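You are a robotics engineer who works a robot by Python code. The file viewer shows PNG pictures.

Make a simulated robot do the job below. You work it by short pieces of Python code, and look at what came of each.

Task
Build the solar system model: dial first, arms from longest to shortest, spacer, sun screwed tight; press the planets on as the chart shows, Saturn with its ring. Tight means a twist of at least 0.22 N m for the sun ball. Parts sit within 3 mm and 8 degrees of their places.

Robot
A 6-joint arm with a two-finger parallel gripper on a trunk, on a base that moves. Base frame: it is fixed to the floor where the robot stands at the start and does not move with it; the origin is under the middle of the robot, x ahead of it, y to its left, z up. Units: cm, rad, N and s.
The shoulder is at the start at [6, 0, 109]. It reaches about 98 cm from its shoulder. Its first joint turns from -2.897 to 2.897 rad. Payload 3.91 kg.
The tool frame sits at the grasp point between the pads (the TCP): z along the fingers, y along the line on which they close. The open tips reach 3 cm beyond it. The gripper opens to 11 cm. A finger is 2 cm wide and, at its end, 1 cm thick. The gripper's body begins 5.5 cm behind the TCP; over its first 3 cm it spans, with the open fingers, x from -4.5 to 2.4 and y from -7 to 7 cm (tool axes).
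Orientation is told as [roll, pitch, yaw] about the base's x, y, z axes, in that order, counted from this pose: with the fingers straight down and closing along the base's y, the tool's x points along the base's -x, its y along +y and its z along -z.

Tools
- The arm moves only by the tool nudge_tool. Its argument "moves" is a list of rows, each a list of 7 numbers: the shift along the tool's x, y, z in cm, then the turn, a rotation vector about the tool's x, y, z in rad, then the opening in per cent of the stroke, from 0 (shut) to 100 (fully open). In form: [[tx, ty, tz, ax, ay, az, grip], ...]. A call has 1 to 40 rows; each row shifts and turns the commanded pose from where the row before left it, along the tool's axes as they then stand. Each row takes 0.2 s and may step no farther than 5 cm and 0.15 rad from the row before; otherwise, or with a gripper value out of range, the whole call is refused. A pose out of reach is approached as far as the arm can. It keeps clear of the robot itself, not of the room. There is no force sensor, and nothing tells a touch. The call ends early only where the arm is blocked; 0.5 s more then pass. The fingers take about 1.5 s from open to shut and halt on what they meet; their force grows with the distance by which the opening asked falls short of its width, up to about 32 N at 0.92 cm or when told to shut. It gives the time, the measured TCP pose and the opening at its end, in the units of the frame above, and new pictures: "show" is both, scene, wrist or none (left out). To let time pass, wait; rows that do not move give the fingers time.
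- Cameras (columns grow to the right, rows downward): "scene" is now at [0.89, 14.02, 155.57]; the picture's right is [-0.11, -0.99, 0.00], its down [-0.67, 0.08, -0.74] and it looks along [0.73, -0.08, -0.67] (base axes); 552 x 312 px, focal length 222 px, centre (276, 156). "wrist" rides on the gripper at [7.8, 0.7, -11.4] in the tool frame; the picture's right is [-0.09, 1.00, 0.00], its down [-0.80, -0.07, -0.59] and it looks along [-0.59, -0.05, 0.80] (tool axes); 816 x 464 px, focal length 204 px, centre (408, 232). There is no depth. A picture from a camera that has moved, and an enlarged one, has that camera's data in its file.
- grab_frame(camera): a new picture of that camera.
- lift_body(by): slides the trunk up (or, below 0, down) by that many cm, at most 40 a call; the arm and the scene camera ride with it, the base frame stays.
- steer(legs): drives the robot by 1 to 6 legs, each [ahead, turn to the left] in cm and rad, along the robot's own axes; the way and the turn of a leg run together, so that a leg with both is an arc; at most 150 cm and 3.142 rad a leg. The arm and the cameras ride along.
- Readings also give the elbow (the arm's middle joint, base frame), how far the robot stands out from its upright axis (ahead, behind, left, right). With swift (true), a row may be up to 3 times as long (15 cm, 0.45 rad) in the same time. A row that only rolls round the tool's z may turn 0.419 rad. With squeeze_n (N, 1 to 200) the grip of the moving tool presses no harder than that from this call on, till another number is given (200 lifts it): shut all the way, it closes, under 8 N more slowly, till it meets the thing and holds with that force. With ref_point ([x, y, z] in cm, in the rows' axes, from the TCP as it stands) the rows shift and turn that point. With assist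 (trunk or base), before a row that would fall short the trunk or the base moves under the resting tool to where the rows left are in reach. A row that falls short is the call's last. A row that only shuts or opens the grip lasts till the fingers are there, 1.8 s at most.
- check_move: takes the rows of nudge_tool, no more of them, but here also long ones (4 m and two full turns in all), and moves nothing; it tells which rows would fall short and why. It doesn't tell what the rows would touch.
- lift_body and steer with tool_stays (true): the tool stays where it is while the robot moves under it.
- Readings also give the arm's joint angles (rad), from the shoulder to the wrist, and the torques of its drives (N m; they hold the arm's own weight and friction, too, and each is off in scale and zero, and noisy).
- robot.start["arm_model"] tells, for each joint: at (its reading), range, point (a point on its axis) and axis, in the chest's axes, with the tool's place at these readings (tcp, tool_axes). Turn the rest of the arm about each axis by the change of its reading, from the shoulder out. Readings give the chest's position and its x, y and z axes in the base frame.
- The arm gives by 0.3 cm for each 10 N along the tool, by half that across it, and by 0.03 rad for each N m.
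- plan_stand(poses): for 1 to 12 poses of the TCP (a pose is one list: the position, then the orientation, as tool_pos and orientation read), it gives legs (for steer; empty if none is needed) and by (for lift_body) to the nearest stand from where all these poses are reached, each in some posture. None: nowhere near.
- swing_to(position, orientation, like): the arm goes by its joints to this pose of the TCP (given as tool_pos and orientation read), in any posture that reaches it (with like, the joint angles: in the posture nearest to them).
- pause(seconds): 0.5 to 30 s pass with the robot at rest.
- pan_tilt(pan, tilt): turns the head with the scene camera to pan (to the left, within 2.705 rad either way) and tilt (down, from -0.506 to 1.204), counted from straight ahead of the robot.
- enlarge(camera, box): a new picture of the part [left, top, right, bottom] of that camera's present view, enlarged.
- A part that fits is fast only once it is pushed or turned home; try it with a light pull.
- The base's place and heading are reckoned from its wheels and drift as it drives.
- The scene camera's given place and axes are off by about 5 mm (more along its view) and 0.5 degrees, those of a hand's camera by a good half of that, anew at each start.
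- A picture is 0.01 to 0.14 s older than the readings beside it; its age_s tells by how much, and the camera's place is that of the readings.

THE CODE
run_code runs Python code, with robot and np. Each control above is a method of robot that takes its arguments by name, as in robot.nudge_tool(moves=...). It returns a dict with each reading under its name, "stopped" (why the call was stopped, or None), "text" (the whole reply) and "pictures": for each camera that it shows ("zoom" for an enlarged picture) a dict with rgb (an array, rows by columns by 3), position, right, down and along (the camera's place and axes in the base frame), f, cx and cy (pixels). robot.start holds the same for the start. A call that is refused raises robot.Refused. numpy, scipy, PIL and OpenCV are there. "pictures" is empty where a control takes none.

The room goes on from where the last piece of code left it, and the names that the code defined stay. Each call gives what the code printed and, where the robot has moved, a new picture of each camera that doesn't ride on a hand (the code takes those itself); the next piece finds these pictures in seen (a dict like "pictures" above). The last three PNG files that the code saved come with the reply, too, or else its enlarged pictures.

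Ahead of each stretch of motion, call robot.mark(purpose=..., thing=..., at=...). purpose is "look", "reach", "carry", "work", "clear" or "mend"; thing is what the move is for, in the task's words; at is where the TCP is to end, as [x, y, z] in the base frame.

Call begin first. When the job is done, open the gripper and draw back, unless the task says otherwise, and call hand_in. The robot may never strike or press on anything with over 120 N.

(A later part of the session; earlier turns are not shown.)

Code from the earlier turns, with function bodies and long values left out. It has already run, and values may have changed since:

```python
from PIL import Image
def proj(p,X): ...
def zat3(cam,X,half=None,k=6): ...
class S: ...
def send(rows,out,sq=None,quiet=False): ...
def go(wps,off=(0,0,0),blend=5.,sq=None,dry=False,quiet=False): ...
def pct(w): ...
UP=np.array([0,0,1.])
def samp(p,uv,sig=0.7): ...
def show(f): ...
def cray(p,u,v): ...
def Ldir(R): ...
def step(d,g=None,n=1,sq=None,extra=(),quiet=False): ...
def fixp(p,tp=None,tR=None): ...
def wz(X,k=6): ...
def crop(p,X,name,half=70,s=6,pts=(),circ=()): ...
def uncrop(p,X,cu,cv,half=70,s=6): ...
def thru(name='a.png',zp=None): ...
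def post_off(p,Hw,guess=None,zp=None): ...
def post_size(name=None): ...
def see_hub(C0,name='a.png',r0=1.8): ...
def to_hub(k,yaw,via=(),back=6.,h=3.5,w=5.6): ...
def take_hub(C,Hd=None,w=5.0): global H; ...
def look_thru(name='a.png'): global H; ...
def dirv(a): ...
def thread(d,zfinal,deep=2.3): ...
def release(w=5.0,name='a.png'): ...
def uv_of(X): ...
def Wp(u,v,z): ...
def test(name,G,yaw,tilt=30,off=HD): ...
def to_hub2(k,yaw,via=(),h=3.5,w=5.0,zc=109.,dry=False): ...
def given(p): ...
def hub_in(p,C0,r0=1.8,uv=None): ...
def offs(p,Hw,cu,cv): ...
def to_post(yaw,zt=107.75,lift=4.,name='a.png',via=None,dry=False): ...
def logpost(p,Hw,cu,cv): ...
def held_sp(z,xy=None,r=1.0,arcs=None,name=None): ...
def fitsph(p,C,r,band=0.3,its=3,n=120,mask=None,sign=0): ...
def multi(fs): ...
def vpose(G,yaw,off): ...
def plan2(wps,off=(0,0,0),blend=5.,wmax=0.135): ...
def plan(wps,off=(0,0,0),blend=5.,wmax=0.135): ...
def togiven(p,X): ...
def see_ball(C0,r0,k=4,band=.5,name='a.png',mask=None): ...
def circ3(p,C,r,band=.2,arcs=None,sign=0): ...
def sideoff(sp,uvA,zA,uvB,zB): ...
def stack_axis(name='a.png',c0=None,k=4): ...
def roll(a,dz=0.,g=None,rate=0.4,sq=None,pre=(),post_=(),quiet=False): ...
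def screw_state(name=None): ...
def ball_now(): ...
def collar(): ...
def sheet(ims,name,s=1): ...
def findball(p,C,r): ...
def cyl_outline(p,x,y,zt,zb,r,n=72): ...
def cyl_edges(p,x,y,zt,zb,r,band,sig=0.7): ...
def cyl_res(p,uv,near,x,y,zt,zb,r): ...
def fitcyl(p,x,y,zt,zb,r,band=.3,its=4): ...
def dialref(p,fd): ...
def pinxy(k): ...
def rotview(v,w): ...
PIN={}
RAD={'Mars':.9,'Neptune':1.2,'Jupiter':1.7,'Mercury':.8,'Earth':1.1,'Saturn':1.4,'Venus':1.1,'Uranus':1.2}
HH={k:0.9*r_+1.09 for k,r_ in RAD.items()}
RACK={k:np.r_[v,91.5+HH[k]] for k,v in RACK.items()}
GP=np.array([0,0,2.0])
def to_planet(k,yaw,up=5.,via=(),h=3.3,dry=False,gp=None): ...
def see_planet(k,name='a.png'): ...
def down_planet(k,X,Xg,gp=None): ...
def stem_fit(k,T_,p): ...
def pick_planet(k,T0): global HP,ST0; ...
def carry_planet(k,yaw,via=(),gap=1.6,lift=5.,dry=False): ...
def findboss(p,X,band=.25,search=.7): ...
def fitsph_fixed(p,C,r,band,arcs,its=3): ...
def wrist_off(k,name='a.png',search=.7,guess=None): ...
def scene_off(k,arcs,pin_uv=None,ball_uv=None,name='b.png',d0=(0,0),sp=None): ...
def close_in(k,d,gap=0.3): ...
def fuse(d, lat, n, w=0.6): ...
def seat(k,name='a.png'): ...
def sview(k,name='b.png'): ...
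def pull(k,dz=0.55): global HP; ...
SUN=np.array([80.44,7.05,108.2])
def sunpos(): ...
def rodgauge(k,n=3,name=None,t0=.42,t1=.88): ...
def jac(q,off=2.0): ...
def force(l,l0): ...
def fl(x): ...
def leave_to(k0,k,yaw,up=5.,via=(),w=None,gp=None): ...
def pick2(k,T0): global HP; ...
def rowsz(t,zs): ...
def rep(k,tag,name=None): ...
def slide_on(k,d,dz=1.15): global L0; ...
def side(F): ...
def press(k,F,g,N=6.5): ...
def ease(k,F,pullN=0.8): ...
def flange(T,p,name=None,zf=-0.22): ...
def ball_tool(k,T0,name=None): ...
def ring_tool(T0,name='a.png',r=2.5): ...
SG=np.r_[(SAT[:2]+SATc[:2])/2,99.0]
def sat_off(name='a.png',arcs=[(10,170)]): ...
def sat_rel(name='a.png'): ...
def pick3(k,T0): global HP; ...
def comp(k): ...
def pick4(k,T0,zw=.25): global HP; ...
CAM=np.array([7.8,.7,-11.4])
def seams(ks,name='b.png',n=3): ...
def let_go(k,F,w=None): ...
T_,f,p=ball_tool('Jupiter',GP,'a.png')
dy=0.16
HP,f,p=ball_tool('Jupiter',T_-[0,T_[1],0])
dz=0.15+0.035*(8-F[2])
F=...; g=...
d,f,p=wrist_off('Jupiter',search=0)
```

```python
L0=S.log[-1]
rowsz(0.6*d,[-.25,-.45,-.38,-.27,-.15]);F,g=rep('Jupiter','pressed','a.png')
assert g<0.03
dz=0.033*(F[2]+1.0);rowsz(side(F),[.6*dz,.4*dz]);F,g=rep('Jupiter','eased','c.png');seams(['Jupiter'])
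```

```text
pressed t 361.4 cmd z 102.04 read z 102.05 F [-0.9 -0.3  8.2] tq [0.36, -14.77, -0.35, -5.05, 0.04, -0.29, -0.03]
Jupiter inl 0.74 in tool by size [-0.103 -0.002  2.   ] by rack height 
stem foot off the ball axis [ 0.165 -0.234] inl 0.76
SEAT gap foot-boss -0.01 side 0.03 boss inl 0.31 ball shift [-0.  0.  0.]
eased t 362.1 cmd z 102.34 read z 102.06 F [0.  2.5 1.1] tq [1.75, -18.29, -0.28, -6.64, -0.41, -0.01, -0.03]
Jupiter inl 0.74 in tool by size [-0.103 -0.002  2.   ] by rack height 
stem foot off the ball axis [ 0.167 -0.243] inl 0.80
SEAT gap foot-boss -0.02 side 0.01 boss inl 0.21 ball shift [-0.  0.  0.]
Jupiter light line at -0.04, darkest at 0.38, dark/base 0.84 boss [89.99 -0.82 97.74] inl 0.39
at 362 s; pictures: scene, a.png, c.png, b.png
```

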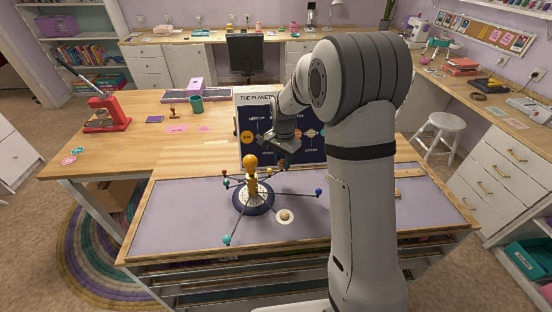

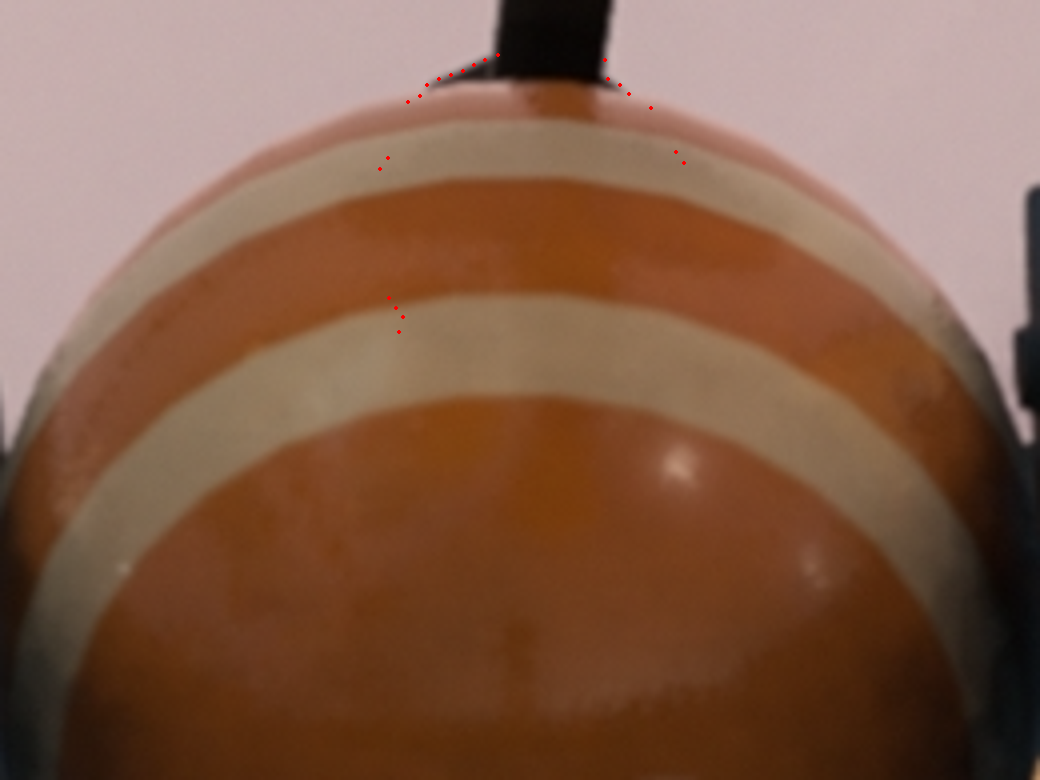

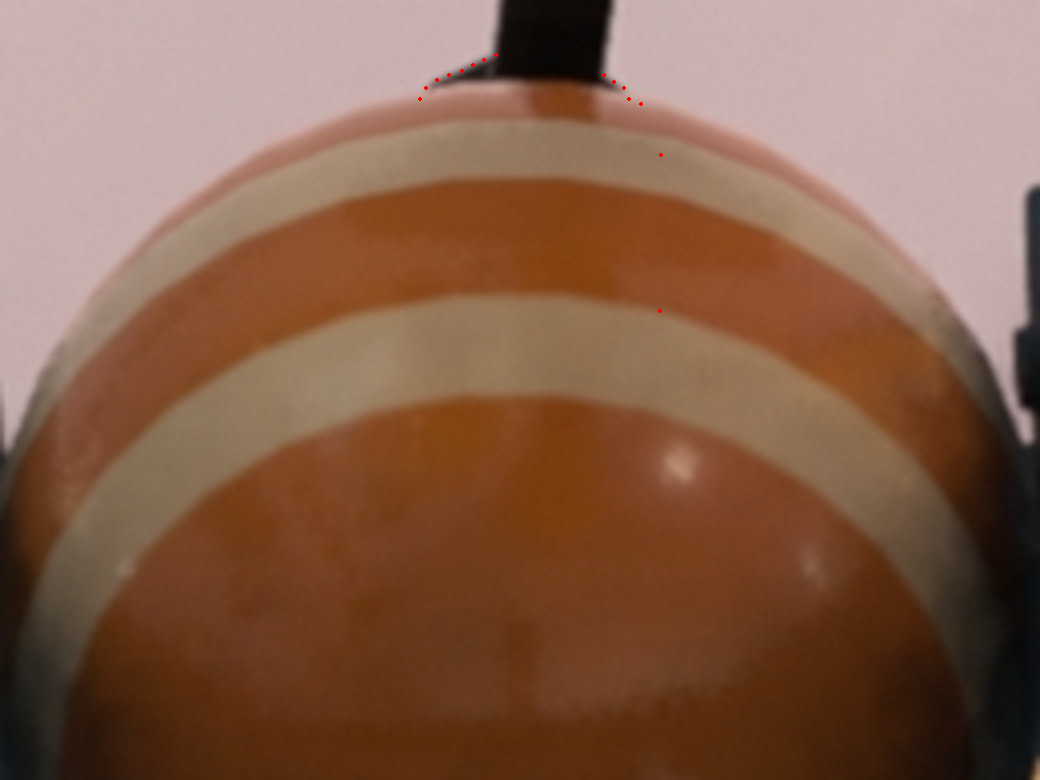

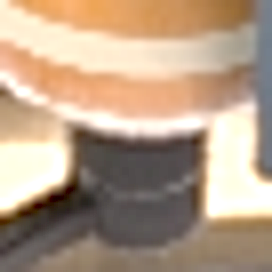

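```python
let_go('Jupiter',F)
GM=np.array([0,0,2.2])
robot.mark(purpose='reach',thing='Mercury',at=fl(vpose(RACK['Mercury'],-70,GM)[0]))
to_planet('Mercury',-70,up=4.5,gp=GM);X,Xg=see_planet('Mercury');seams(['Neptune','Uranus','Jupiter','Mars','Earth','Venus'])
```

```text
t 363.4 tcp [ 90.32  -0.85 102.07] err [-0.056 -0.161 -0.22 ] [-0.0011  0.0008 -0.005 ] w 4.63 tq [0.16, -18.06, -0.02, -7.54, -0.05, -0.01, 0.01]
rows 13 ik err 0.00 limit margin 0.74 min j6 0.89 max dq 0.08 end q [0.53 0.61 0.   1.63 0.   0.89 0.72]
t 366.6 tcp [101.09 -33.12  98.94] err [-0.408 -0.049  0.133] [ 0.0021  0.0018 -0.0031] w 2.94 tq [0.08, -22.01, -0.27, -7.06, -0.02, -0.02, -0.01]
Mercury inl 0.90 by size [101.96 -33.28  93.18] by height [101.96 -33.28  93.18] given [101.54 -33.29  93.3 ]
Neptune light line at 0.00, darkest at 0.38, dark/base 0.94 boss [ 83.93 -14.92  94.46] inl 0.56
Uranus light line at 0.00, darkest at 0.38, dark/base 0.93 boss [60.07  7.57 95.55] inl 0.49
Jupiter light line at -0.02, darkest at 0.16, dark/base 0.87 boss [89.99 -0.84 97.74] inl 0.49
Mars light line at 0.00, darkest at -0.14, dark/base 1.00 boss [80.95 17.22 98.83] inl 0.46
Earth light line at 0.14, darkest at 0.00, dark/base 0.43 boss [75.57 13.85 99.92] inl 0.58
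Venus light line at 0.04, darkest at 0.20, dark/base 0.93 boss [ 82.84   1.72 101.02] inl 0.53
at 367 s; pictures: scene, a.png, b.png
```

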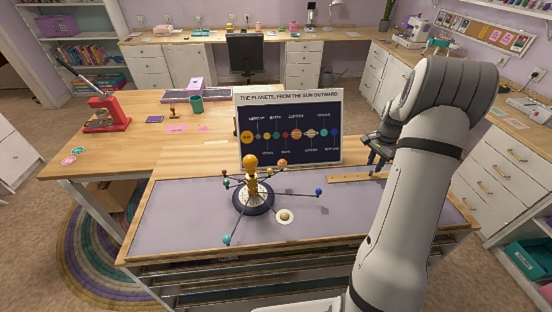

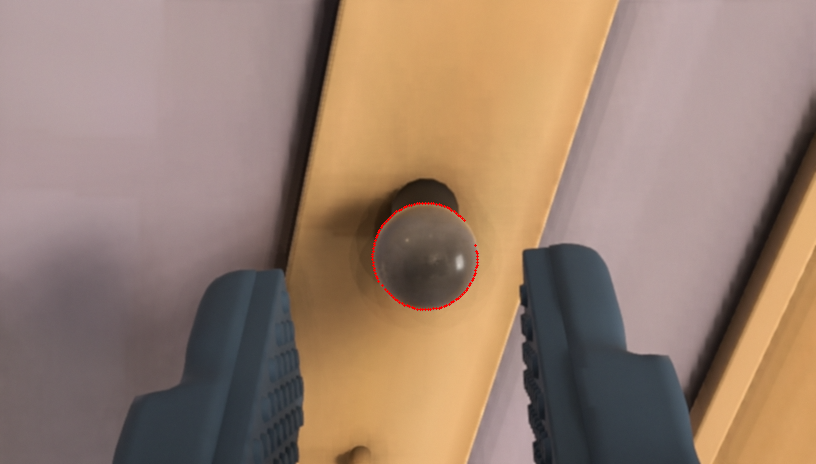

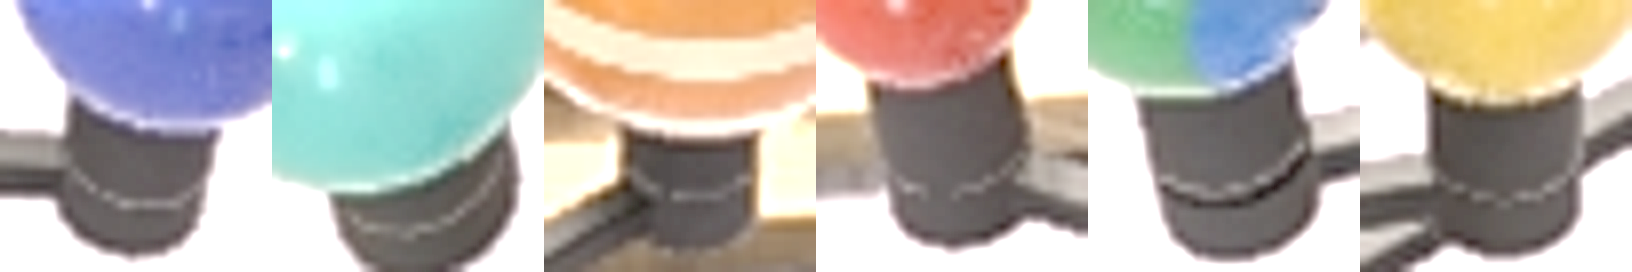

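```python
T_,f,p=down_planet('Mercury',X,Xg,GM)
```

```text
t 368.1 tcp [101.48 -33.34  95.34] err [-0.333 -0.053 -0.079] [ 0.0011  0.0014 -0.0042] w 2.54 tq [0.36, -22.65, -0.27, -6.88, 0.01, -0.09, 0.0]
Mercury inl 0.79 in tool by size [-0.095  0.089  2.18 ] by rack height [-0.009  0.096  2.032]
at 368 s; pictures: scene, a.png
```

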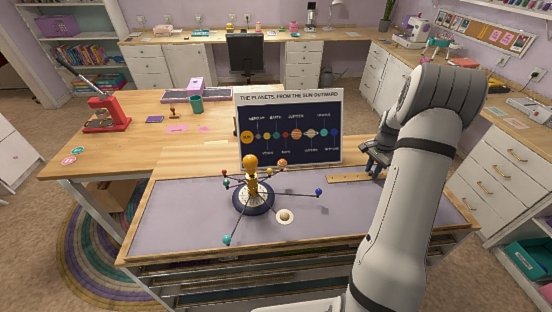

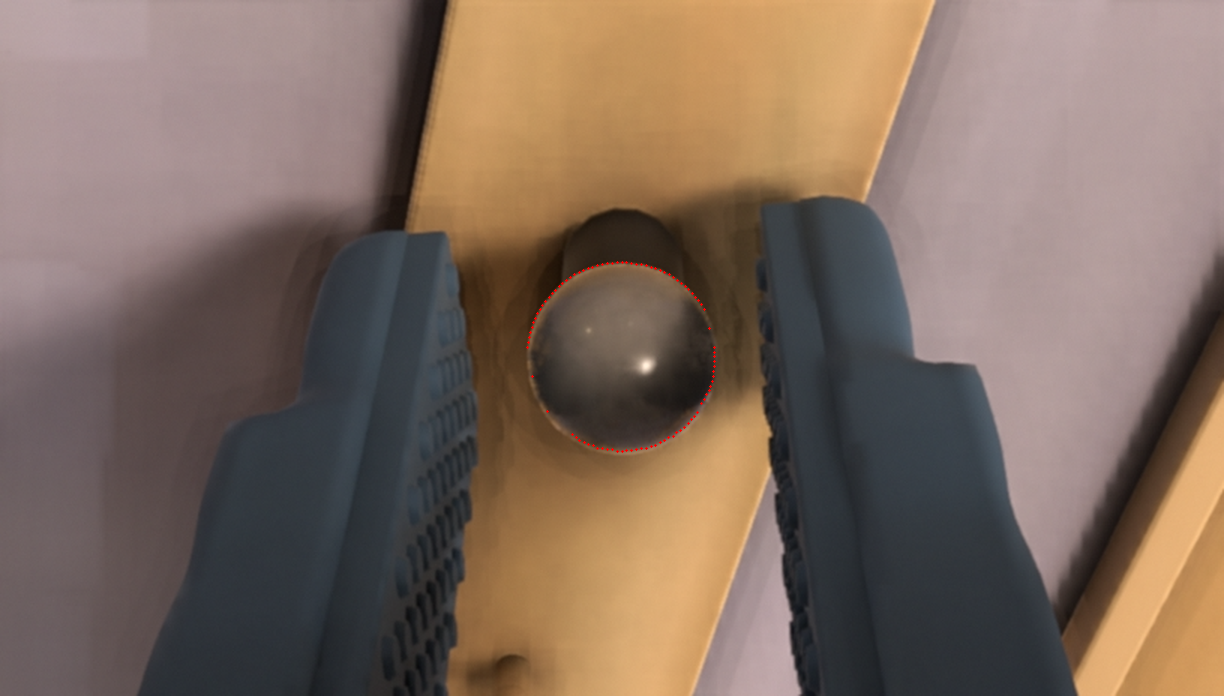

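```python
SO=pick4('Mercury',T_,.4)
def boxd(P,lo,hi): return np.linalg.norm(np.maximum(np.maximum(np.array(lo)-P,P-np.array(hi)),0))
def clearance(out,w,held=None,skip=()):
    obs={'sun':(SUN,2.3),'collar':(SUN-UP*2.6,1.6),'hub':(np.r_[SUN[:2],101.9],1.85)}
    for k in PIN:
        if k not in skip: obs[k]=(PIN[k]+UP*HH[k],RAD[k] if k!='Saturn' else 2.5)
    res={};prev=(S.p,S.R)
    for p,R in out:
        for t in (.33,.67,1):
            q=prev[0]*(1-t)+p*t
            for k,(C,r) in obs.items():
                P=R.T@(C-q);Pa=P*[1,np.sign(P[1]) or 1,1]
                ds=[boxd(Pa,[-1.05,w/2,.6],[1.05,w/2+1.05,3]),boxd(Pa,[-1.2,w/2,-5.5],[1.2,w/2+2.3,.6]),boxd(P,[-2.4,-7,-13],[2.4,7,-5.5]),boxd(P,[-4.5,-2.5,-13],[2.4,2.5,-5.5]),np.linalg.norm(P-CAM)-2.4]
                if held: ds+=[np.linalg.norm(P-HP)-RAD[held],np.linalg.norm(P-HP-[0,0,HH[held]-.3])-.6]
                res[k]=min(res.get(k,99),min(ds)-r)
        prev=(p,R)
    print({k:round(v,2) for k,v in res.items()});return min(res.values())
R=S.R;k='Mercury';out_=R[:,0]
tg=PIN[k]+UP*(0.82+1.6+HH[k])+0.25*out_
wps=[(S.p+1.2*UP,R,0,.9,.3),(S.p+6*UP,R,0,2.5,2.5),(Wp(8,-20,106.7)-R@HP,R,0,4.3,5.),(Wp(8,7,108.5)-R@HP,R,0,4.3,5.),(tg+2.6*UP+1.6*out_-R@HP,R,0,3.5,1.5),(tg-R@HP,R,0,1.)]
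rows,out=go(wps,HP,dry=True);clearance(out,1.5,'Mercury',('Mercury',))
clearance([(PIN[k]+UP*(HH[k]+z)-R@HP,R) for z in (0,)][-1:]*0+out[-1:],1.5,'Mercury',('Mercury',)) if False else None
P0=S.p.copy();S.p=tg-R@HP;clearance([(PIN[k]+UP*(HH[k]-.3)-R@HP,R)],1.5,'Mercury',('Mercury',));S.p=P0
```

```text
t 369.2 tcp [101.52 -33.31  95.33] err [-0.333 -0.061 -0.087] [ 0.001   0.001  -0.0042] w 1.47 tq [0.72, -21.83, -0.25, -7.08, 0.1, 0.26, -0.09]
inl 0.72 by size [-0.005 -0.002  2.1  ] z by rack 2.06 HP [-0.002 -0.002  2.095]
stem foot off the ball axis [ 0.009 -0.014] inl 0.92
rows 22 ik err 0.00 limit margin 0.69 min j6 0.84 max dq 0.11 end q [-0.44  0.28  0.    1.88 -0.    0.98  1.69]
{'sun': np.float64(0.81), 'collar': np.float64(1.66), 'hub': np.float64(2.69), 'Mars': np.float64(5.52), 'Earth': np.float64(3.03), 'Venus': np.float64(5.16), 'Neptune': np.float64(11.19), 'Uranus': np.float64(16.07), 'Saturn': np.float64(14.7), 'Jupiter': np.float64(3.28)}
{'sun': np.float64(0.57), 'collar': np.float64(1.27), 'hub': np.float64(1.27), 'Mars': np.float64(4.99), 'Earth': np.float64(1.91), 'Venus': np.float64(7.65), 'Neptune': np.float64(23.57), 'Uranus': np.float64(15.02), 'Saturn': np.float64(13.38), 'Jupiter': np.float64(13.86)}
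at 369 s; pictures: scene, c.png
```

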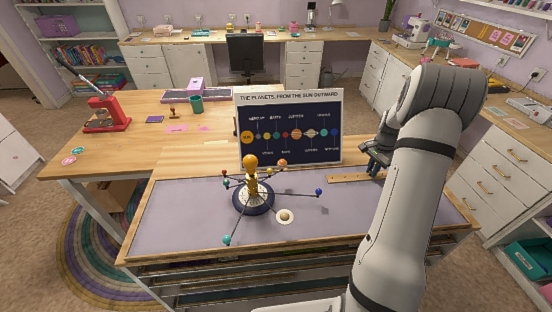

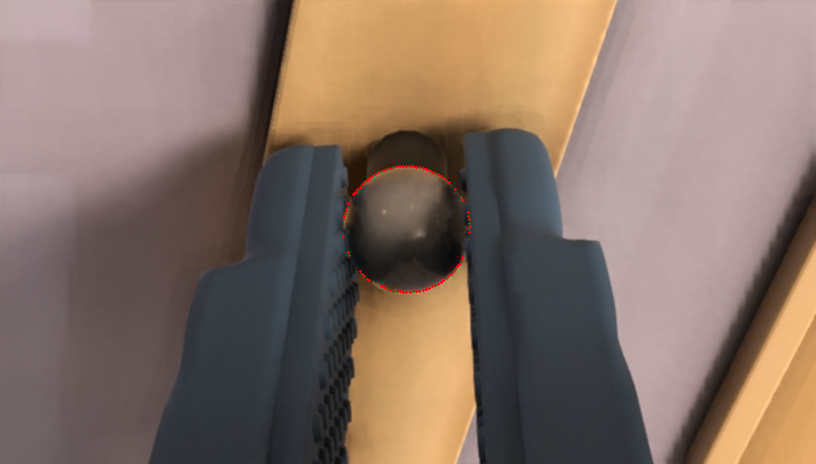

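```python
wps[3]=(Wp(8,8,108.5)-R@HP,R,0,4.3,5.)
robot.mark(purpose='carry',thing='Mercury',at=fl(PIN[k]+UP*(HH[k]+HP[2])))
go(wps,HP)
Tn,f,p=ball_tool('Mercury',HP);stem_fit('Mercury',HP,p)
d,f,p=wrist_off('Mercury')
Image.fromarray(zat3('scene',Wp(-1,3,107),k=5)['rgb']).resize((1104,624),Image.LANCZOS).save('b.png')
SB=PIN['Saturn'].copy();SB[:2]=SG[:2];p=wz(SB+UP*.8,6);crop(p,SB+UP*.8,'c.png',half=130,s=4)
```

```text
rows 22 ik err 0.00 limit margin 0.69 min j6 0.84 max dq 0.11 end q [-0.44  0.28  0.    1.88 -0.    0.98  1.69]
t 373.9 tcp [ 77.66  10.4  108.35] err [-0.095  0.091 -0.089] [-0.0018  0.0002 -0.0045] w 1.47 tq [0.26, -15.96, -0.51, -7.77, -0.05, 0.04, -0.07]
Mercury inl 0.60 in tool by size [ 0.002 -0.005  2.074] by rack height 
stem foot off the ball axis [-0.011 -0.008] inl 0.95
boss inl 0.57 size -0.000 offset world [ 0.392 -0.375] tool [-0.539  0.064] foot gap to pin tip 1.55 pin given [ 78.05  10.03 102.07]
at 374 s; pictures: scene, a.png, b.png, c.png
```

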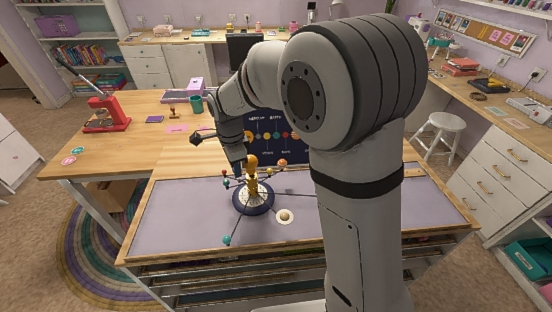

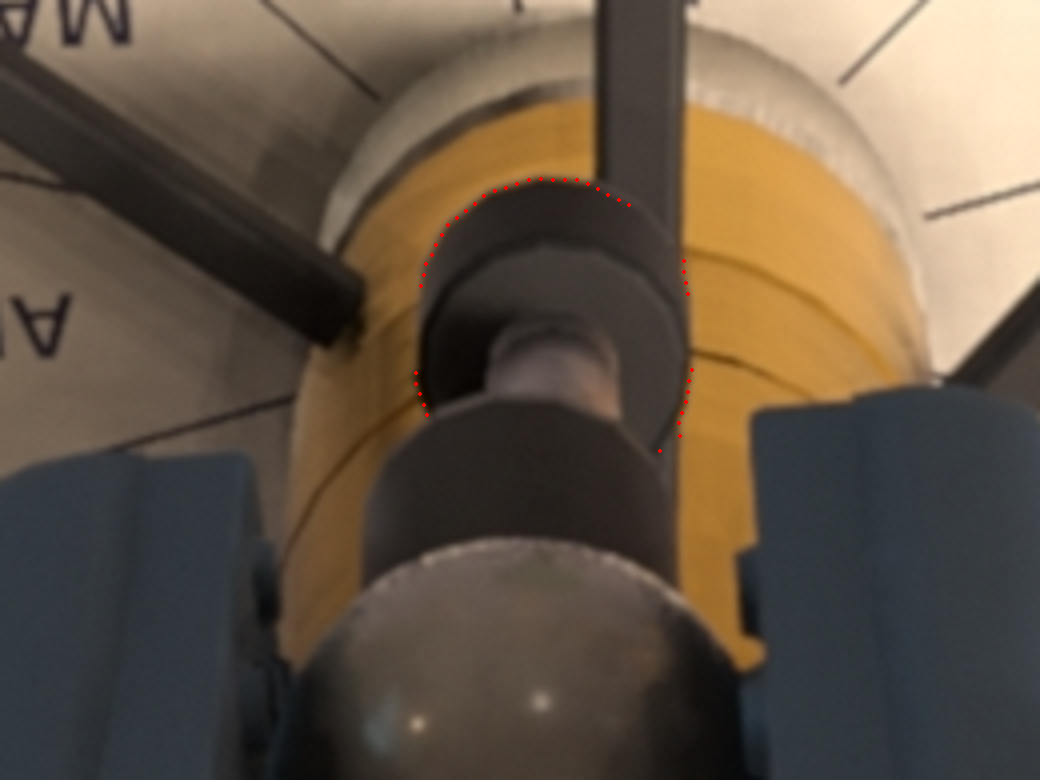

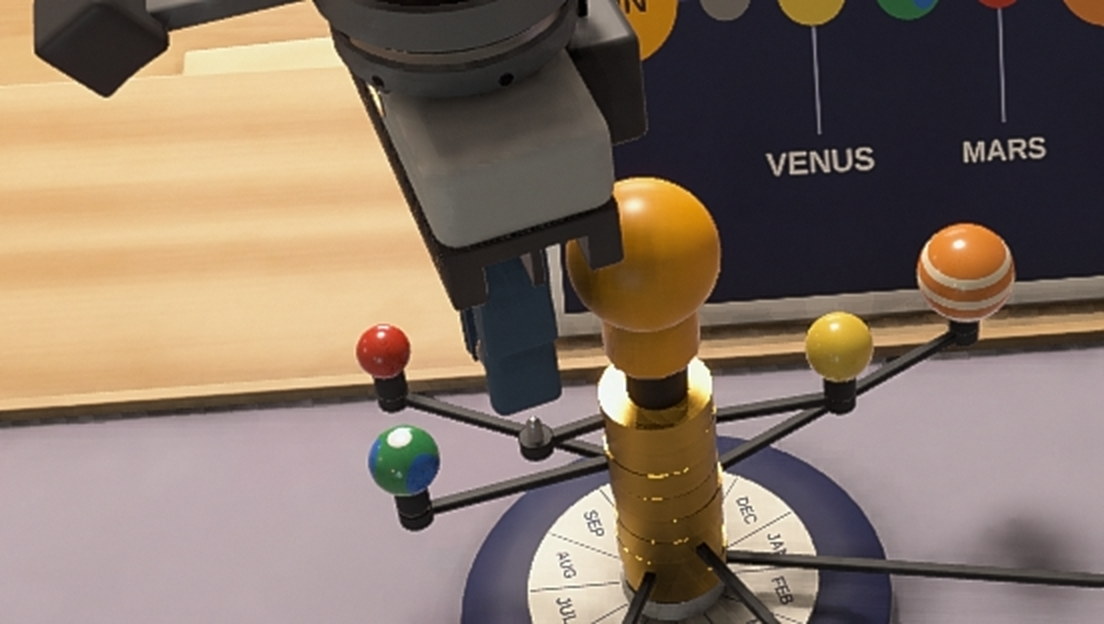

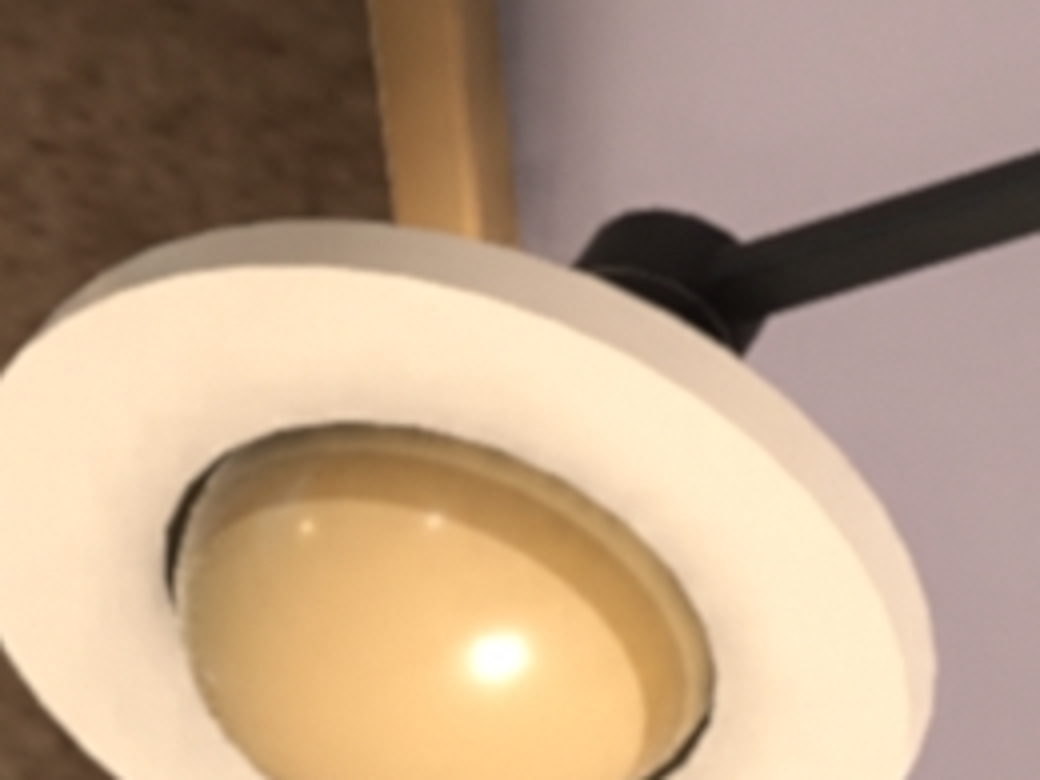

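```python
d,f,p=close_in('Mercury',d,gap=0.35)
def wseam(X,name,half=45,n=4):
    ps=[wz(X,6) for _ in range(n)];p=ps[0];a=np.mean([q['rgb'] for q in ps],0);u,v=proj(p,X)
    a=a[int(v-half):int(v+half),int(u-half):int(u+half)];a=(255*np.clip(a/90,0,1)**.7).astype(np.uint8)
    Image.fromarray(a).resize((720,720),Image.BICUBIC).save(name)
wseam(SB,'c.png')
Image.fromarray(zat3('scene',Wp(-1,3,107),k=5)['rgb']).resize((1104,624),Image.LANCZOS).save('b.png')
```

```text
rows 5 ik err 0.00 limit margin 0.67 min j6 0.95 max dq 0.01 end q [-0.43  0.29  0.    1.9  -0.    0.95  1.68]
t 375.2 tcp [ 78.03   9.95 106.96] err [-0.097  0.017 -0.223] [-0.0007 -0.0007 -0.0035] w 1.47 tq [0.66, -16.27, -0.27, -7.34, 0.04, -0.02, -0.08]
boss inl 0.64 size -0.001 offset world [-0.106  0.053] tool [ 0.108 -0.048] foot gap to pin tip 0.22 pin given [ 77.92  10.02 102.02]
at 375 s; pictures: scene, a.png, c.png, b.png
```

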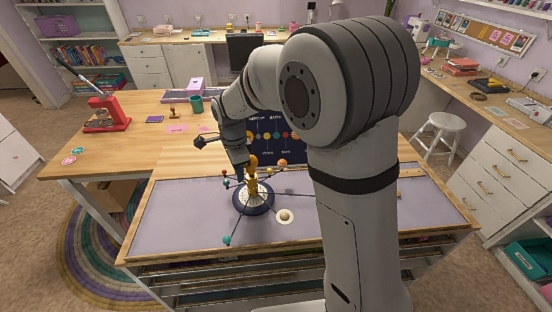

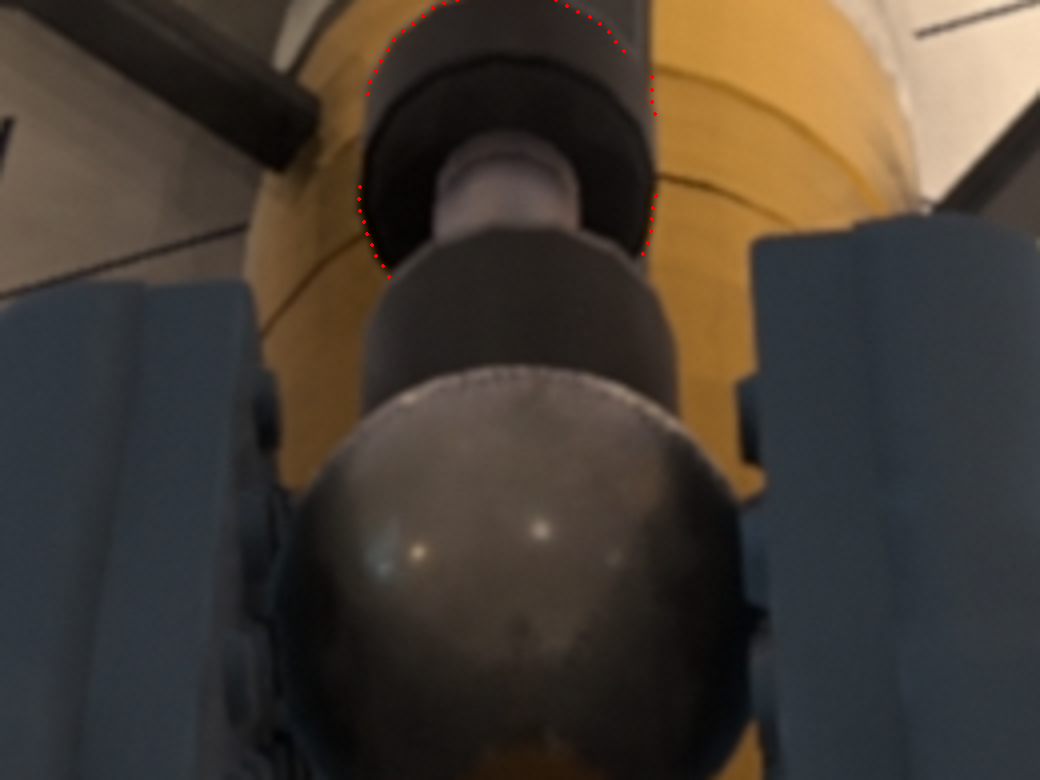

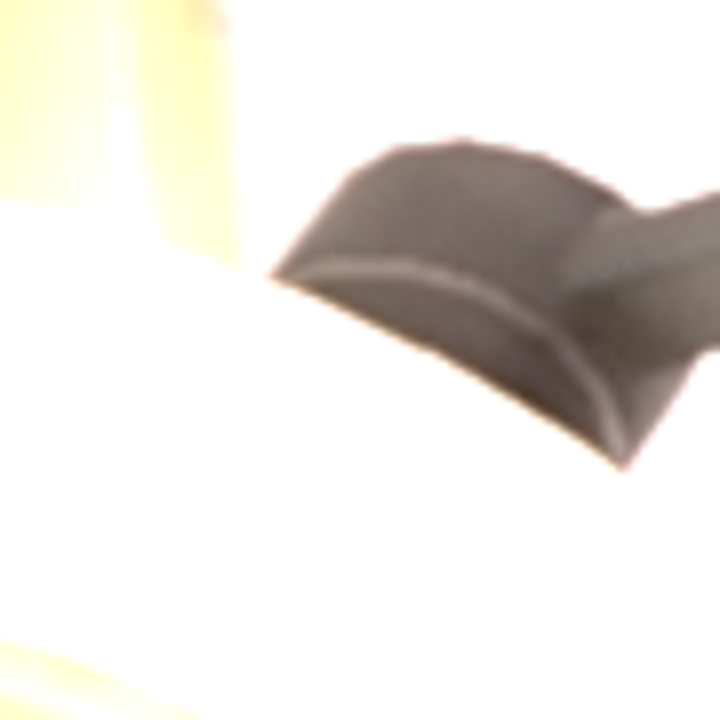

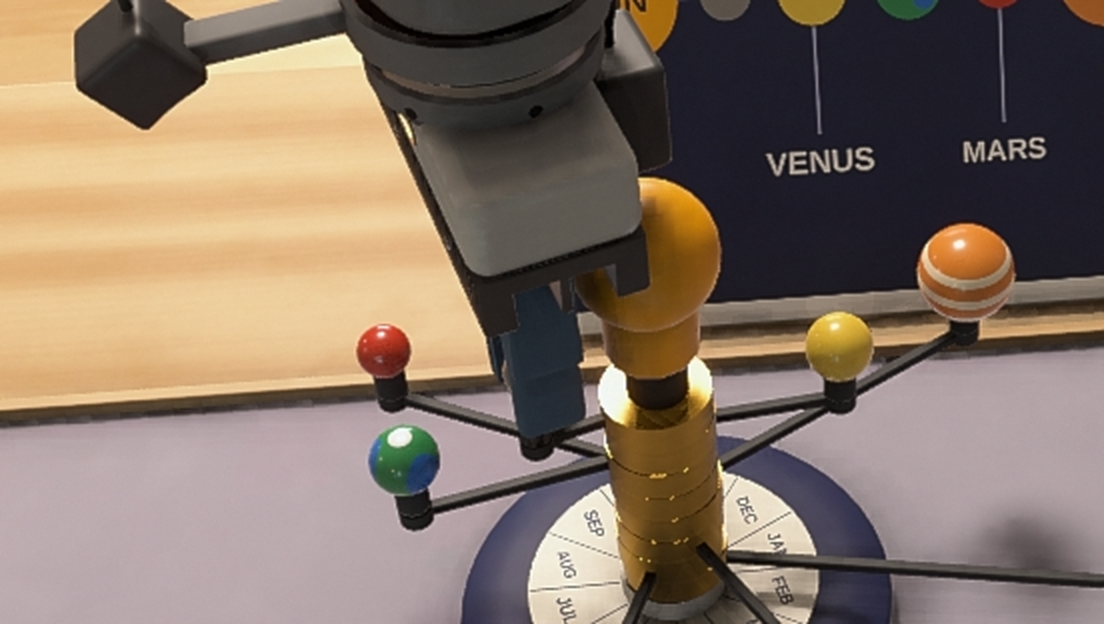

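```python
F,g=slide_on('Mercury',0.6*(d-0.02*S.R[:2,0]),1.05)
assert F[2]<5.5 and g<0.35
F,g=press('Mercury',F,min(g,0.15),7.5)
```

```text
slid t 376.1 cmd z 106.14 read z 105.93 F [-0.2  2.9  0.1] tq [1.77, -16.28, -0.24, -6.81, -0.48, 0.2, -0.01]
Mercury inl 0.72 in tool by size [-0.013 -0.008  2.104] by rack height 
stem foot off the ball axis [ 0.043 -0.079] inl 0.38
SEAT gap foot-boss 0.15 side 0.00 boss inl 0.51 ball shift [-0.01 -0.01  0.  ]
pressed t 376.7 cmd z 105.68 read z 105.93 F [-1.2  2.4 10.8] tq [1.05, -10.39, -0.35, -4.14, -0.55, 0.07, 0.01]
Mercury inl 0.71 in tool by size [-0.021 -0.01   2.12 ] by rack height 
stem foot off the ball axis [ 0.008 -0.005] inl 0.98
SEAT gap foot-boss -0.02 side -0.01 boss inl 0.54 ball shift [-0.   -0.01  0.  ]
at 377 s; pictures: scene, a.png, b.png
```

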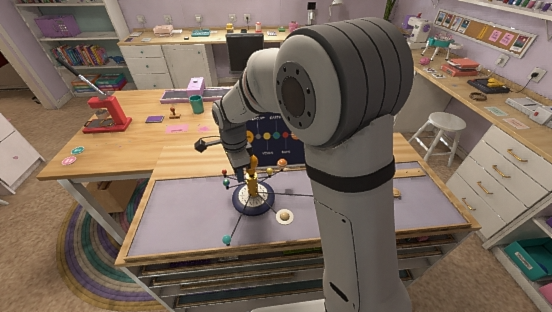

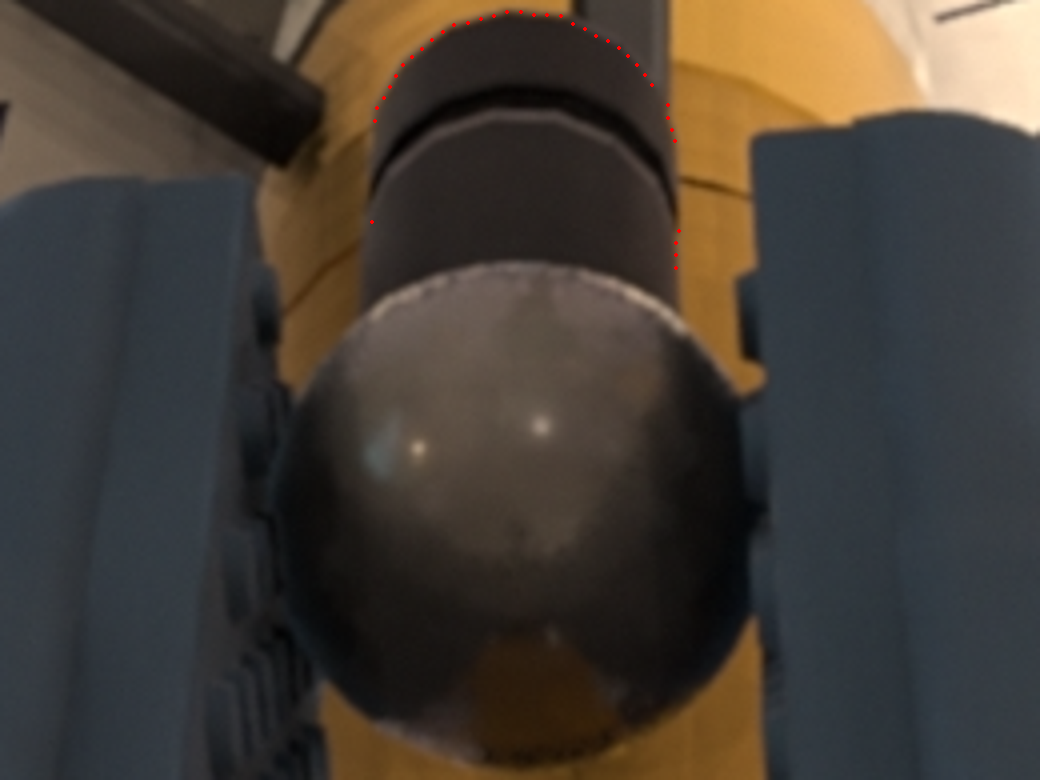

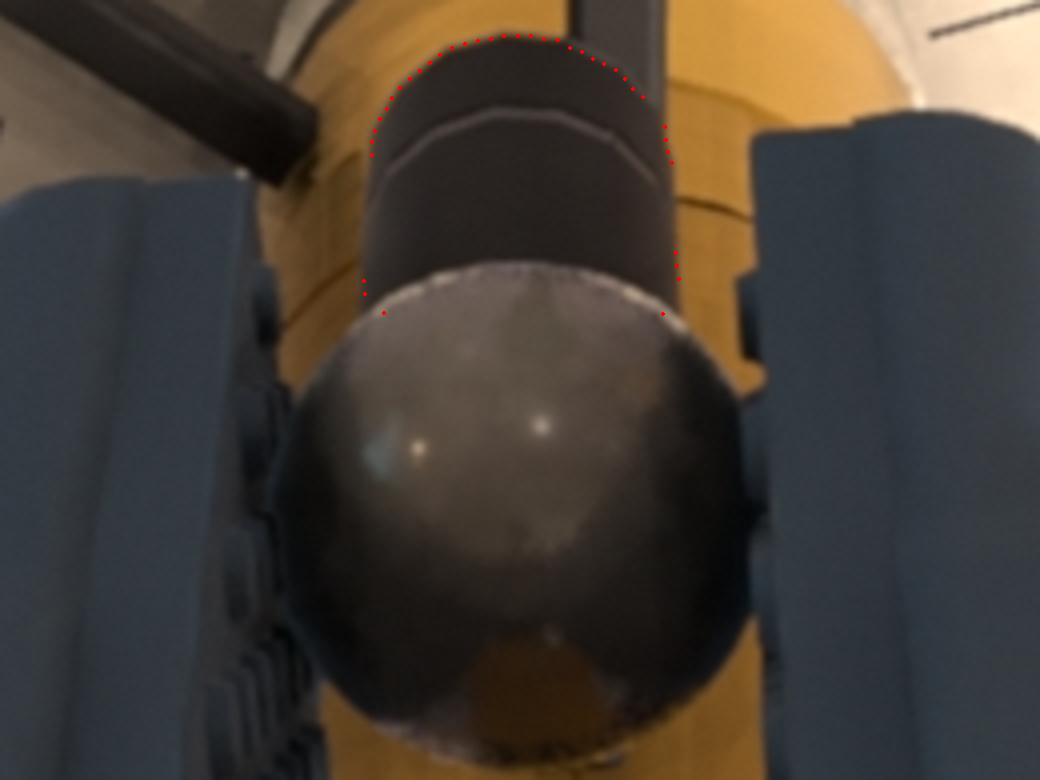

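```python
rowsz(side(F),[.22,.14]);F,g=rep('Mercury','eased','a.png')
if F[2]>-0.8 and g<0.03:
    rowsz(side(F),[float(np.clip((F[2]+1.5)*.028,.04,.11))]);F,g=rep('Mercury','pulled','a.png')
```

```text
eased t 377.2 cmd z 106.04 read z 105.92 F [0.1 3.2 1.5] tq [1.74, -15.16, -0.37, -6.36, -0.5, 0.34, 0.02]
Mercury inl 0.71 in tool by size [-0.016 -0.009  2.111] by rack height 
stem foot off the ball axis [ 0.008 -0.005] inl 1.00
SEAT gap foot-boss -0.02 side -0.01 boss inl 0.53 ball shift [-0.   -0.01  0.  ]
pulled t 377.5 cmd z 106.13 read z 105.94 F [ 0.2  3.1 -0.5] tq [1.59, -16.44, -0.11, -6.84, -0.5, 0.32, -0.01]
Mercury inl 0.69 in tool by size [-0.019 -0.011  2.116] by rack height 
stem foot off the ball axis [ 0.008 -0.004] inl 0.98
SEAT gap foot-boss -0.01 side -0.00 boss inl 0.54 ball shift [-0.   -0.01  0.  ]
at 378 s; pictures: scene, a.png
```

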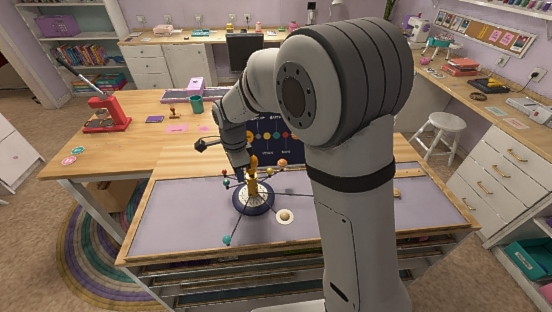

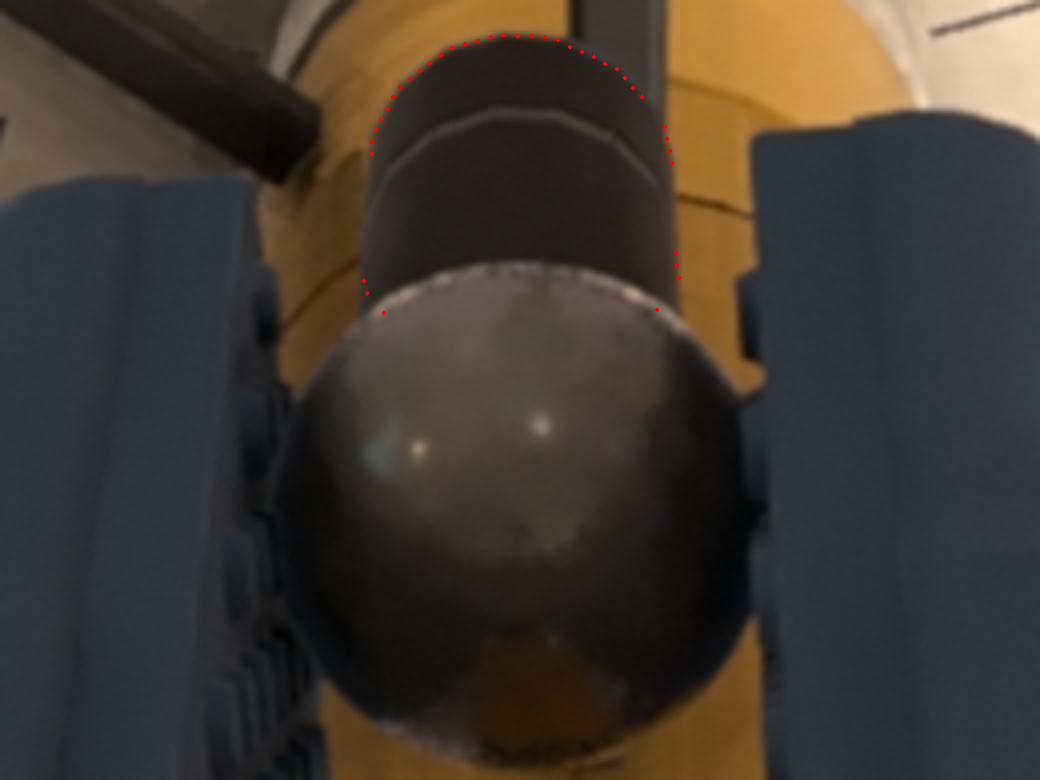

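```python
let_go('Mercury',F,w=3.0);seat('Mercury','c.png')
EA=np.array([75.93,13.55,99.925+2.08+0.08]);pg,Rg=vpose(EA,-70,GP)
wps=[(np.r_[pg[:2],S.p[2]+0.5],Rg,pct(3.5),1.6,1.2),(pg,Rg,pct(3.5),1.)]
rows,out=go(wps,GP,dry=True);c=clearance(out,3.0)
assert c>0.3
robot.mark(purpose='mend',thing='Earth',at=fl(pg))
send(rows,out)
T_,f,p=ball_tool('Earth',GP,'a.png');seams(['Mercury'])
```

```text
t 378.6 tcp [ 77.99  10.04 105.91] err [-0.027 -0.02  -0.139] [-0.0006 -0.0024 -0.005 ] w 3.07 tq [0.28, -16.23, -0.16, -7.41, 0.06, 0.03, -0.06]
Mercury inl 0.72 in tool by size [-0.015 -0.034  2.132] by rack height 
stem foot off the ball axis [-0.008  0.009] inl 1.00
SEAT gap foot-boss -0.05 side 0.01 boss inl 0.50 ball shift [ 0.01 -0.03  0.  ]
rows 7 ik err 0.00 limit margin 0.66 min j6 0.89 max dq 0.03 end q [-0.51  0.36  0.    1.89 -0.    0.89  1.76]
{'sun': np.float64(0.9), 'collar': np.float64(1.6), 'hub': np.float64(1.69), 'Mars': np.float64(2.8), 'Earth': np.float64(0.33), 'Mercury': np.float64(0.47), 'Venus': np.float64(7.75), 'Neptune': np.float64(23.51), 'Uranus': np.float64(12.7), 'Saturn': np.float64(13.01), 'Jupiter': np.float64(13.99)}
t 380.5 tcp [ 75.74  13.46 103.92] err [-0.189 -0.093 -0.161] [-0.001  -0.0027 -0.0032] w 3.45 tq [0.43, -16.53, -0.35, -7.65, 0.04, -0.02, -0.04]
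Earth inl 0.85 in tool by size [-0.126  0.243  1.978] by rack height 
Mercury light line at 0.02, darkest at 0.18, dark/base 0.96 boss [ 77.58  10.24 102.11] inl 0.62
at 380 s; pictures: scene, c.png, a.png, b.png
```

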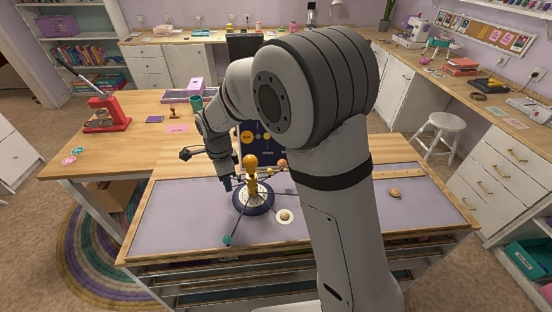

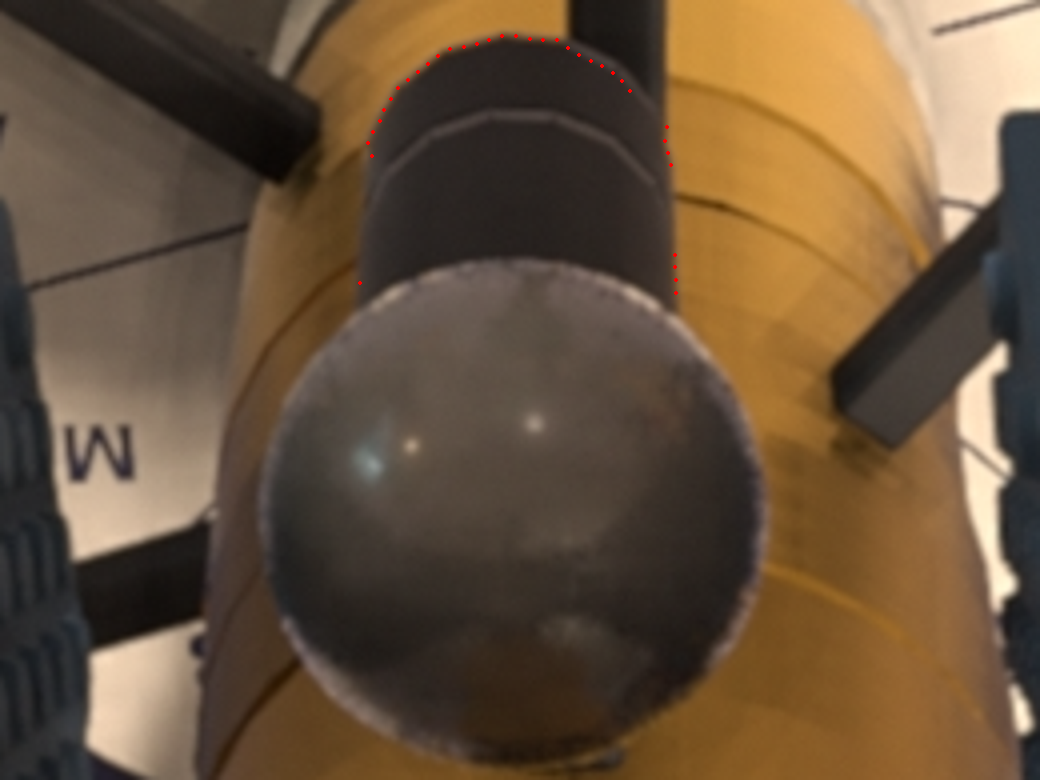

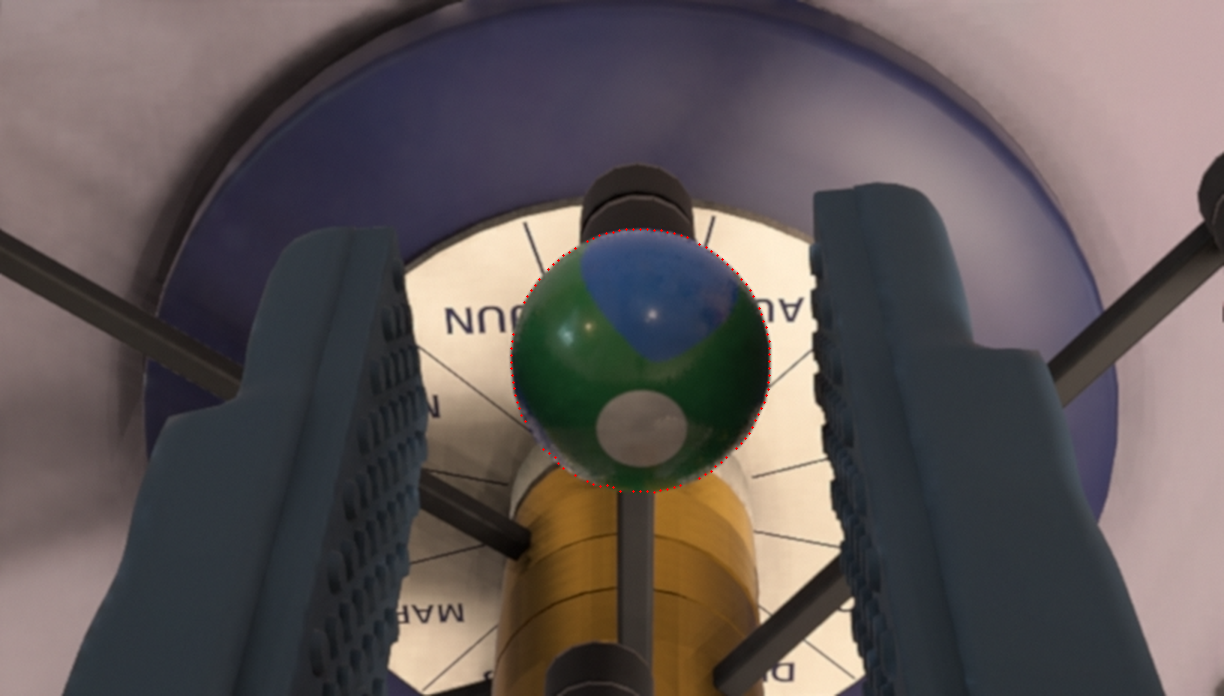

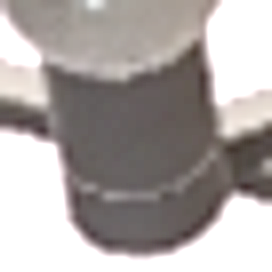

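```python
dy=0.19;t=S.R@[0,dy,0];zs=[.4,.8,.5,0,-.3,-.25]
rows=[[0,dy,0,0,0,0,0.],[0,0,0,0,0,0,0.]]+[[*map(float,S.R.T@(UP*z)),0,0,0,0.] for z in zs]
send(rows,[(S.p+t+UP*sum(zs),S.R)],sq=20)
T1,f,p=ball_tool('Earth',T_-[0,T_[1],0]);dt=S.R.T@f['d'];ot=S.R.T@(f['o']-S.p);z=(T1[2]+T_[2]+1.95)/3;HP=ot+dt*(z-ot[2])/dt[2];print(HP)
so,_=stem_fit('Earth',HP,p)
d,f,p=wrist_off('Earth',search=.35)
```

```text
t 382.4 tcp [ 76.25  13.62 105.1 ] err [ 0.168 -0.048 -0.135] [-0.0003 -0.0005 -0.0034] w 2.03 tq [0.6, -16.66, -0.36, -7.4, 0.02, -0.05, -0.05]
Earth inl 0.61 in tool by size [-0.037 -0.005  1.876] by rack height 
[-0.07196595 -0.00892501  1.93474947]
stem foot off the ball axis [0.002 0.008] inl 0.82
boss inl 0.60 size -0.008 offset world [-0.106  0.038] tool [ 0.096 -0.058] foot gap to pin tip 0.39 pin given [76.18 13.62 99.87]
at 382 s; pictures: scene, a.png
```

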